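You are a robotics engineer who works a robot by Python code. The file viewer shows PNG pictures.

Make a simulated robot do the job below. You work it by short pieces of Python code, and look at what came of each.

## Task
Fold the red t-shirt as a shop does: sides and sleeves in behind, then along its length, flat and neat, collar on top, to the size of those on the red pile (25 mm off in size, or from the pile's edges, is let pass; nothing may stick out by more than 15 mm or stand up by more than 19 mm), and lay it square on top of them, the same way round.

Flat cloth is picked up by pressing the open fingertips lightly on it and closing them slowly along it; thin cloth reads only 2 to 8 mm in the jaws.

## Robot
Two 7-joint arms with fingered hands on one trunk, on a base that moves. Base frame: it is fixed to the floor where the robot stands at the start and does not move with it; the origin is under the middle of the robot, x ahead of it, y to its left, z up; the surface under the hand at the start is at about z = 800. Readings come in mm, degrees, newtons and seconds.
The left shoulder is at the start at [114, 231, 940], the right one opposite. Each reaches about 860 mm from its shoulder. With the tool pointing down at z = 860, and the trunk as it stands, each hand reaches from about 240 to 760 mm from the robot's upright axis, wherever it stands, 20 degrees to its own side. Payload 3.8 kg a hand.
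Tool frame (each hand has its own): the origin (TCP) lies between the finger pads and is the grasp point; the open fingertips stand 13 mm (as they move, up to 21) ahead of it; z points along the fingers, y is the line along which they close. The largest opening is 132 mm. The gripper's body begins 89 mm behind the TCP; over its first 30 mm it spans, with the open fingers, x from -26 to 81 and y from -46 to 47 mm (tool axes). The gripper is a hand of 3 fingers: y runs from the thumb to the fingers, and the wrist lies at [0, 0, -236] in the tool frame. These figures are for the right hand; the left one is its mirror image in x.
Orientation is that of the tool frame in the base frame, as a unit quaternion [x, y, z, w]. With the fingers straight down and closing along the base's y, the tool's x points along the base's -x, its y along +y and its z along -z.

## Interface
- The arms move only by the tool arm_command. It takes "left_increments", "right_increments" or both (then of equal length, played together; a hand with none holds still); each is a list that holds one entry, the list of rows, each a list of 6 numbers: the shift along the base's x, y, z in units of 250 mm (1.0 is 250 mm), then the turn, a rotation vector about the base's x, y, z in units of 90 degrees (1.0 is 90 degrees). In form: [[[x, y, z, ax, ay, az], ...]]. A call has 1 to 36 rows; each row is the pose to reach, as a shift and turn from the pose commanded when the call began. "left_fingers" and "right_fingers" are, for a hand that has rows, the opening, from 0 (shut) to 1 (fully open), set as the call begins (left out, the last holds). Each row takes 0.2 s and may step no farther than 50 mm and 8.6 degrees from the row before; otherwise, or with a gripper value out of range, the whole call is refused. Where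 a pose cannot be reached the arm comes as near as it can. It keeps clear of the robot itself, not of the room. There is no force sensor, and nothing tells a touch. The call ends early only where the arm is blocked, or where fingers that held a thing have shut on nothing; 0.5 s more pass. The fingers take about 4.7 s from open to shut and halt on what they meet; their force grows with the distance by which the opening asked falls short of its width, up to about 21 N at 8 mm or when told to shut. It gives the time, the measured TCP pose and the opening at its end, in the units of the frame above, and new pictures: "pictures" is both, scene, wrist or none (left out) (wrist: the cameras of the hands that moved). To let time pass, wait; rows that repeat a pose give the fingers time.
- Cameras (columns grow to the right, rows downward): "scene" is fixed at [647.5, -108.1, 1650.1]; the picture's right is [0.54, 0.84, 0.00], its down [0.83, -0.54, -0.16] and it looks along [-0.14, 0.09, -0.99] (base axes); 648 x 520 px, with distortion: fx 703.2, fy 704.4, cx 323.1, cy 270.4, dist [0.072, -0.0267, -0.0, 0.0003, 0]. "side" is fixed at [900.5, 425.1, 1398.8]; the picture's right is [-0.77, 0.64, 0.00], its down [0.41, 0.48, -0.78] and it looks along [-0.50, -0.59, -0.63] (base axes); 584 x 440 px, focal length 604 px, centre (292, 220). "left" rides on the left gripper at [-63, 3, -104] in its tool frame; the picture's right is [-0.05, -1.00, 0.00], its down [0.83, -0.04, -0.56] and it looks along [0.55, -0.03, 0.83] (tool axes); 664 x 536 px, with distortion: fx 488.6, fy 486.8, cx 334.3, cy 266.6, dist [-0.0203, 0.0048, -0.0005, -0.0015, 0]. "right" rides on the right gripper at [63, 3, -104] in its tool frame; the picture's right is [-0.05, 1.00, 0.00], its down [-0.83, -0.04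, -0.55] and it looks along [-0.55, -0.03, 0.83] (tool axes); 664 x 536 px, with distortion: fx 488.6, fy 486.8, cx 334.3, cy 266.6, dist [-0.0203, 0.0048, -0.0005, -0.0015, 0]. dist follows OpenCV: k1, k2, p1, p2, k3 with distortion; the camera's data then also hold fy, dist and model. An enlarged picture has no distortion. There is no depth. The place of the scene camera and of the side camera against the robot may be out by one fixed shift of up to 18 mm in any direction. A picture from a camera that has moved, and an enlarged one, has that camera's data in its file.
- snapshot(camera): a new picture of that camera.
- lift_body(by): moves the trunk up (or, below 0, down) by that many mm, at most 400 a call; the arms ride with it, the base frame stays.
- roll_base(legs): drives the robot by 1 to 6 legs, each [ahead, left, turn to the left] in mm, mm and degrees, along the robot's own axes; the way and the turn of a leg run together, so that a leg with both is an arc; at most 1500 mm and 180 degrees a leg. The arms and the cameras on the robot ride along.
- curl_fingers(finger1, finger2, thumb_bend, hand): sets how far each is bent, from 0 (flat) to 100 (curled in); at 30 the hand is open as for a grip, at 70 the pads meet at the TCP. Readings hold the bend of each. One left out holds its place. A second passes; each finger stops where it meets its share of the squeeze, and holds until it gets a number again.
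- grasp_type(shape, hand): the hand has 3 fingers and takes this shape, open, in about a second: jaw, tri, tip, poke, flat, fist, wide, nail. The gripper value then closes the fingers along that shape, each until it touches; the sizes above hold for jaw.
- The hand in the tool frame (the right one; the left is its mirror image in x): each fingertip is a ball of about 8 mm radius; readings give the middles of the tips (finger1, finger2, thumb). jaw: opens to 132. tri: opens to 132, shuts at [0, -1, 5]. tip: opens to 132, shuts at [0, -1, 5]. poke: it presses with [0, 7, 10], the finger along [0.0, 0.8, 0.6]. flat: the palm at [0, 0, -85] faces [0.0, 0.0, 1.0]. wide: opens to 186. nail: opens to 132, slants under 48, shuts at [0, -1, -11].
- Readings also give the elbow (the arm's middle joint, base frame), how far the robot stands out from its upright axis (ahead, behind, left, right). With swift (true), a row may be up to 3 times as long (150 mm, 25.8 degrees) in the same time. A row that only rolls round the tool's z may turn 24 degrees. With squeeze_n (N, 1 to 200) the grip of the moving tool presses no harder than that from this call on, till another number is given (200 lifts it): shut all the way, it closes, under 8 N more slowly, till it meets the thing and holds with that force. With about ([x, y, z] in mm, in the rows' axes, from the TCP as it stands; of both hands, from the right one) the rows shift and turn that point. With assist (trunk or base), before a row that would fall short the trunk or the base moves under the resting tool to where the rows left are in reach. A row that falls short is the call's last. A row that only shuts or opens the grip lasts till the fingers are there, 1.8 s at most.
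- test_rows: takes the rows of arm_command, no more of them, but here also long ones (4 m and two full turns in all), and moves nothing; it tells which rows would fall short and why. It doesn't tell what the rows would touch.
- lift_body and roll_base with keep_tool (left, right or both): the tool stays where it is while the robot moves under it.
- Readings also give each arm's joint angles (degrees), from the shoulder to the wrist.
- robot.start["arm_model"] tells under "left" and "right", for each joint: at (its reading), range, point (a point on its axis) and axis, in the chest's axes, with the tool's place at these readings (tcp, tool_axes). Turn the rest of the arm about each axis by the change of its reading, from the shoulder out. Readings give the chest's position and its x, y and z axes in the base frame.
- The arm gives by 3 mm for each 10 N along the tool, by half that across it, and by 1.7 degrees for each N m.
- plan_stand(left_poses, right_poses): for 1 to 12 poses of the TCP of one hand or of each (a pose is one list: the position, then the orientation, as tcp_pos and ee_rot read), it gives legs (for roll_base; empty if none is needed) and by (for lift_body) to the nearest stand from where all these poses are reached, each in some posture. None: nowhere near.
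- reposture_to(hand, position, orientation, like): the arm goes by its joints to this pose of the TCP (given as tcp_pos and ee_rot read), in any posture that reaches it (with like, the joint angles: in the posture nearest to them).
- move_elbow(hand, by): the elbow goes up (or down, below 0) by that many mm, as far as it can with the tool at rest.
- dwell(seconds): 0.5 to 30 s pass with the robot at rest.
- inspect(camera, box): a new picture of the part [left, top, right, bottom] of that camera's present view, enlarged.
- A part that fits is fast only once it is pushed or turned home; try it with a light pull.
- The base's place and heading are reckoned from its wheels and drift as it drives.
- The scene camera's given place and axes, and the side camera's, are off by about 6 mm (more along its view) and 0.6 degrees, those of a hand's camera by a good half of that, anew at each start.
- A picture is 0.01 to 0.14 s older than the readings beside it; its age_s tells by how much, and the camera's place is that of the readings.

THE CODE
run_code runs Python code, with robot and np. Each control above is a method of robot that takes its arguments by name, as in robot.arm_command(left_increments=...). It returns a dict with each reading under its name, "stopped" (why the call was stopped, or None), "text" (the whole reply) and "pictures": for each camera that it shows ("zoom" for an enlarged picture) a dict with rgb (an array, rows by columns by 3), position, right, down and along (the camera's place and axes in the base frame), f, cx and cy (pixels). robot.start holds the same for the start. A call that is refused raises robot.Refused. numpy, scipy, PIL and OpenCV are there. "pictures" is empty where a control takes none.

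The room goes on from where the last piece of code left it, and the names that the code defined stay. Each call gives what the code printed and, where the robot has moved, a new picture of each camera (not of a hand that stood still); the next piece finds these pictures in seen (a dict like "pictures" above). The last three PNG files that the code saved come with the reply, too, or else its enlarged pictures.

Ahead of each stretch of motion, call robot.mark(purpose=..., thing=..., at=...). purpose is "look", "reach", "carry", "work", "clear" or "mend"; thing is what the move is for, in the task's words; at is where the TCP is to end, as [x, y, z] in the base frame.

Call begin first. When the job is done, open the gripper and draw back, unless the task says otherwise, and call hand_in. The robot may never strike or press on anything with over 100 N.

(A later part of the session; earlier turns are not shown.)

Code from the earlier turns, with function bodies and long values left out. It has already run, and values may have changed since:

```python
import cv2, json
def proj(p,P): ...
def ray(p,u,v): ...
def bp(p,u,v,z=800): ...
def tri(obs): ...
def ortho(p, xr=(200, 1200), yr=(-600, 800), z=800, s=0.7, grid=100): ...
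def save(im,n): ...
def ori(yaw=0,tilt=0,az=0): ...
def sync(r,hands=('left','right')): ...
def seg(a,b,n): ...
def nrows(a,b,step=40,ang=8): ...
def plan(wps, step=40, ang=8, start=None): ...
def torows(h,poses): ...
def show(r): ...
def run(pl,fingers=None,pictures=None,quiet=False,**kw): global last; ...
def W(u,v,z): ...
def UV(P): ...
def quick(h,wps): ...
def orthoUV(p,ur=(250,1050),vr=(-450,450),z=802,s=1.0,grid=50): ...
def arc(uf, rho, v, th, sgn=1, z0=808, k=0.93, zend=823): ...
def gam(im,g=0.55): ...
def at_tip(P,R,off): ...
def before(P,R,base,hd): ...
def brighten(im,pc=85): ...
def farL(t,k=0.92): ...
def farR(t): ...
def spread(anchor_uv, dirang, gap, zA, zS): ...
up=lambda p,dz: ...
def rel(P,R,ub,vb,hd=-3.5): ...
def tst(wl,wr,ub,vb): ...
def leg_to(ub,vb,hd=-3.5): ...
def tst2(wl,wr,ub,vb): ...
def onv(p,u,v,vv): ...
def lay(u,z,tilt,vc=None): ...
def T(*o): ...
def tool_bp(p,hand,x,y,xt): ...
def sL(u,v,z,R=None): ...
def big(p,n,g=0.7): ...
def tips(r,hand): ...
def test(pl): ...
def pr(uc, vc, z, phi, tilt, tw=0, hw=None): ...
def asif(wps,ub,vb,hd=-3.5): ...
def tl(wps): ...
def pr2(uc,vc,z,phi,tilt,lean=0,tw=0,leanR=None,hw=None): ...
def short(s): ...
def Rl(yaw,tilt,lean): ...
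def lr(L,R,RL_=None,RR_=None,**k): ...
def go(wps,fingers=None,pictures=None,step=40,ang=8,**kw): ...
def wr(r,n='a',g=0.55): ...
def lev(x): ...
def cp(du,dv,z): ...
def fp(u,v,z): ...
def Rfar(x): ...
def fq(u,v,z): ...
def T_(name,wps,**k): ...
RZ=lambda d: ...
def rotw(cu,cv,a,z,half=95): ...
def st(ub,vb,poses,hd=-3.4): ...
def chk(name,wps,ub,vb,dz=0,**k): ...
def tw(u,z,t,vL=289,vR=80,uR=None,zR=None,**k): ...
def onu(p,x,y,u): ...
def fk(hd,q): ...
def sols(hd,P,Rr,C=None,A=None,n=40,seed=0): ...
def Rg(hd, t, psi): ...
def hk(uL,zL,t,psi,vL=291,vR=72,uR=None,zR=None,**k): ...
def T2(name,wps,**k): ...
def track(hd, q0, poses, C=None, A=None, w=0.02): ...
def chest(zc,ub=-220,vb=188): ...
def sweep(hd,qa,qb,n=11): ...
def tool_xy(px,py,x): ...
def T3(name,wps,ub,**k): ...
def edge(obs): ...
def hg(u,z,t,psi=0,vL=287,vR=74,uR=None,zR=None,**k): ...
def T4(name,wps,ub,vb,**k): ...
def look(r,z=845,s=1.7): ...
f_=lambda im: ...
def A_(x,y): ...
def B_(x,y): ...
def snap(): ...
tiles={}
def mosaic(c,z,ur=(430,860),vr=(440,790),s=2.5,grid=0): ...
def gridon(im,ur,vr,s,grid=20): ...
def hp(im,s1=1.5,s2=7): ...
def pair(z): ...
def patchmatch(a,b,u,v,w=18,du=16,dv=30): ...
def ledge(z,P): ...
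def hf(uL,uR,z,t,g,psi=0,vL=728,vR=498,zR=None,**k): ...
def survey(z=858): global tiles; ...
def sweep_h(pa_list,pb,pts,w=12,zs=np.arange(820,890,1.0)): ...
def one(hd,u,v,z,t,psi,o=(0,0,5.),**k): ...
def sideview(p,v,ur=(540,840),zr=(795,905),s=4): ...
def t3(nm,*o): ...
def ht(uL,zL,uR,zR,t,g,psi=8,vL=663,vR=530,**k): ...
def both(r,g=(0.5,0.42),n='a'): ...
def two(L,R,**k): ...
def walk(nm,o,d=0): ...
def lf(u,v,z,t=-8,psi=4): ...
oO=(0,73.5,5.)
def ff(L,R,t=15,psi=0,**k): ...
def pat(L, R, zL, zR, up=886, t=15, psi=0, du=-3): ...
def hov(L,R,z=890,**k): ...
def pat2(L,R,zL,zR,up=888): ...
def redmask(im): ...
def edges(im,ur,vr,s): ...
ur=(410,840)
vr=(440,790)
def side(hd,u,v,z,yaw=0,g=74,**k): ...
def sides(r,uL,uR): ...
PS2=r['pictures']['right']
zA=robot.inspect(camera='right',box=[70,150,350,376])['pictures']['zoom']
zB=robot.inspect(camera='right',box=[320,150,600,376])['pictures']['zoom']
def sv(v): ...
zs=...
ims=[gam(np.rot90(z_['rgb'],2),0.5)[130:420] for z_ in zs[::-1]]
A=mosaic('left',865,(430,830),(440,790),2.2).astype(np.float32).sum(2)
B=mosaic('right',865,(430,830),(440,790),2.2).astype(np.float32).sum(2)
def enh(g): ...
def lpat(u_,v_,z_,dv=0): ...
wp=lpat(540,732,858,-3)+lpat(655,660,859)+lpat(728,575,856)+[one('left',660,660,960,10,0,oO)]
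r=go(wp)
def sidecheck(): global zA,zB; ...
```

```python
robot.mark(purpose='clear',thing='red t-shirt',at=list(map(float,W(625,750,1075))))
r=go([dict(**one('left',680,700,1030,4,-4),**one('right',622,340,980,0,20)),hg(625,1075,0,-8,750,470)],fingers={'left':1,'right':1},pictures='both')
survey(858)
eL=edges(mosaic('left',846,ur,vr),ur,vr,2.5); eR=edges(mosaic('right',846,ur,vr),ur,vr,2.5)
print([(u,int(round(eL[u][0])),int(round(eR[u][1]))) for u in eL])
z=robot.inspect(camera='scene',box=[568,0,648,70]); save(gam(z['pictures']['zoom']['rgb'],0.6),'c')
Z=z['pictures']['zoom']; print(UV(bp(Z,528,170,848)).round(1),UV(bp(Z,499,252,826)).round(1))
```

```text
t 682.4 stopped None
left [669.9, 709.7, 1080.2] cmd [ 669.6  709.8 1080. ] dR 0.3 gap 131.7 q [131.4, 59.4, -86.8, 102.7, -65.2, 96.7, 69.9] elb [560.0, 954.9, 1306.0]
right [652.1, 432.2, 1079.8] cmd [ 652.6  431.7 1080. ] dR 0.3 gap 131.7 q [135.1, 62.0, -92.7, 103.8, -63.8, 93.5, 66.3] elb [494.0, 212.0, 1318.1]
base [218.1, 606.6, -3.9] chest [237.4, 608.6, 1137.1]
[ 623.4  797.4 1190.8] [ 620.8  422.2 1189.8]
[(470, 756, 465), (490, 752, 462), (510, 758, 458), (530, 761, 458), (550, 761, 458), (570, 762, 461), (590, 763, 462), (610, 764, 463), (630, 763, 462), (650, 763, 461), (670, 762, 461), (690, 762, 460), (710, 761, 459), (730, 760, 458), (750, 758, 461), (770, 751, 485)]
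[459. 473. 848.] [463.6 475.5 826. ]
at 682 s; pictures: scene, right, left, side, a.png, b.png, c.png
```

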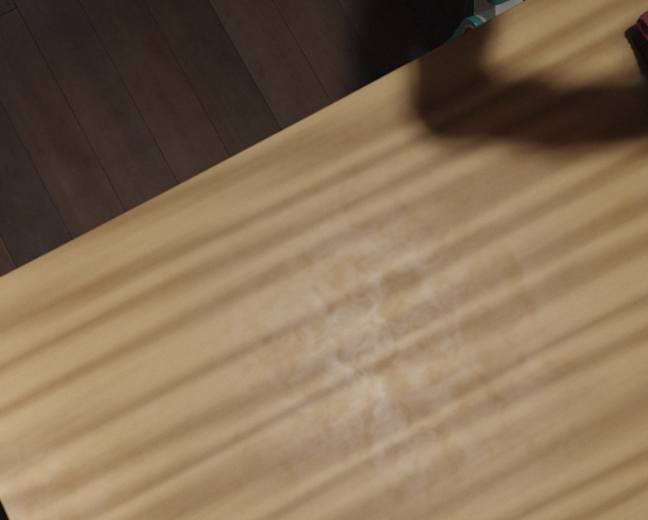

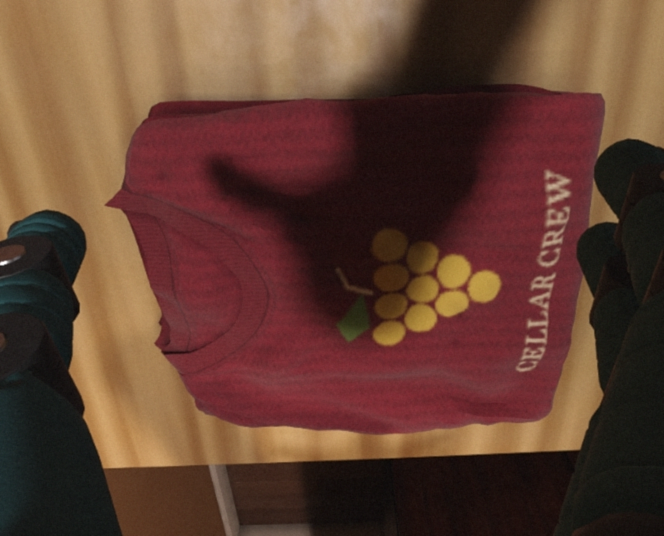

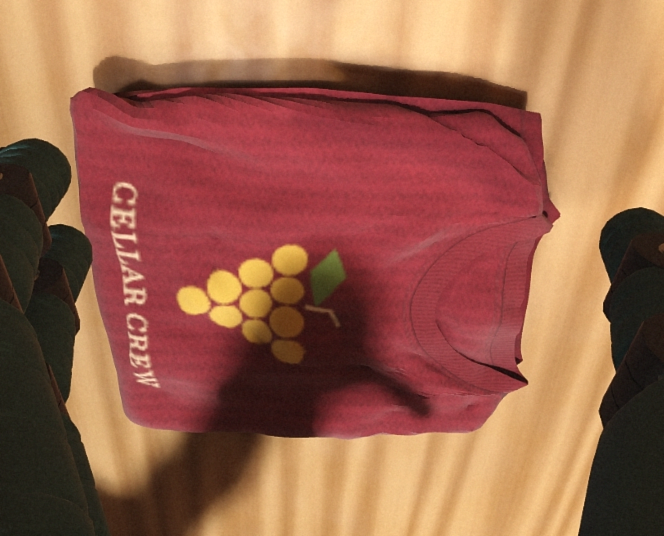

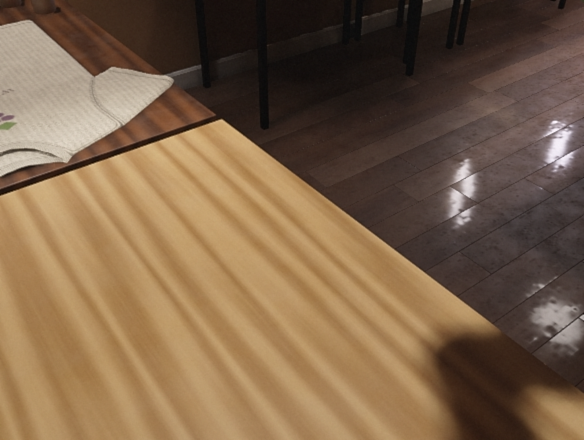

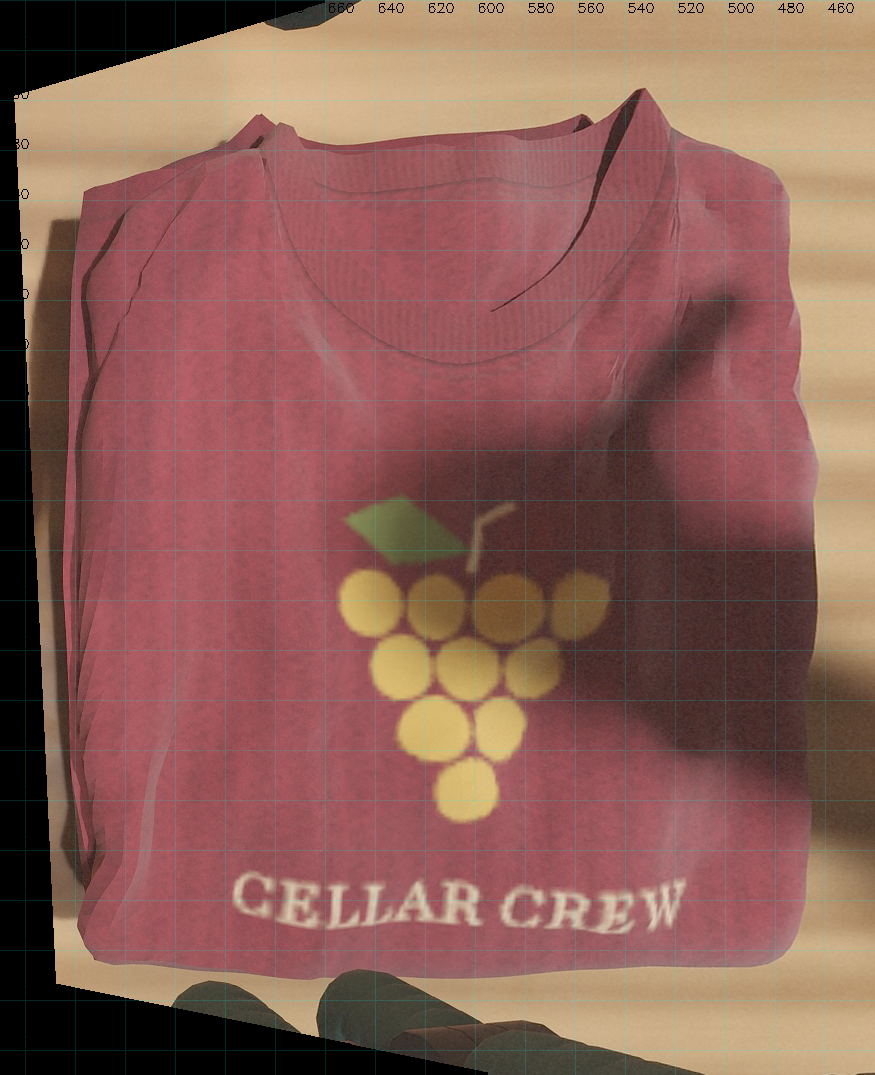

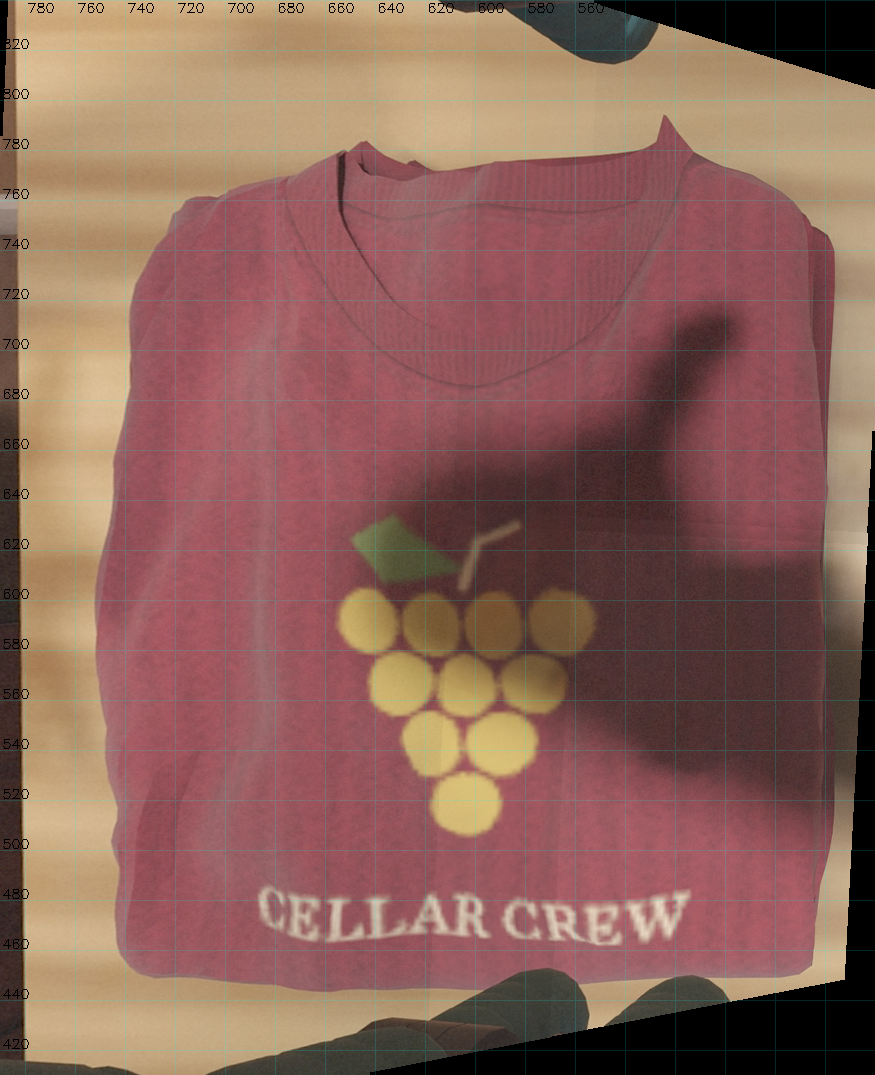

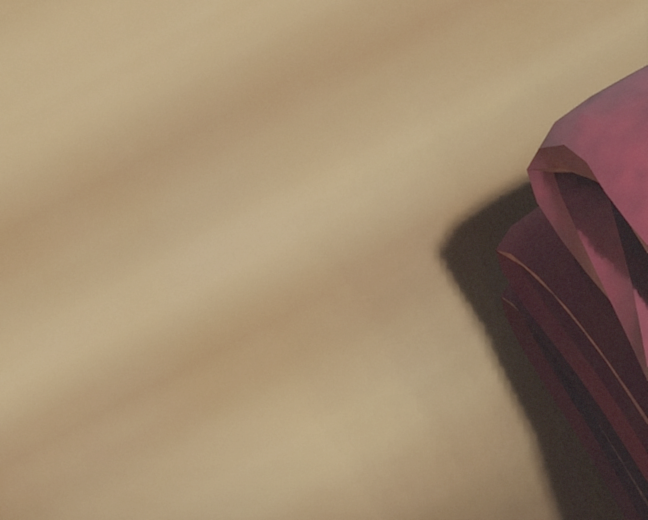

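Request:
hand_in()

```text
Handed in.
```

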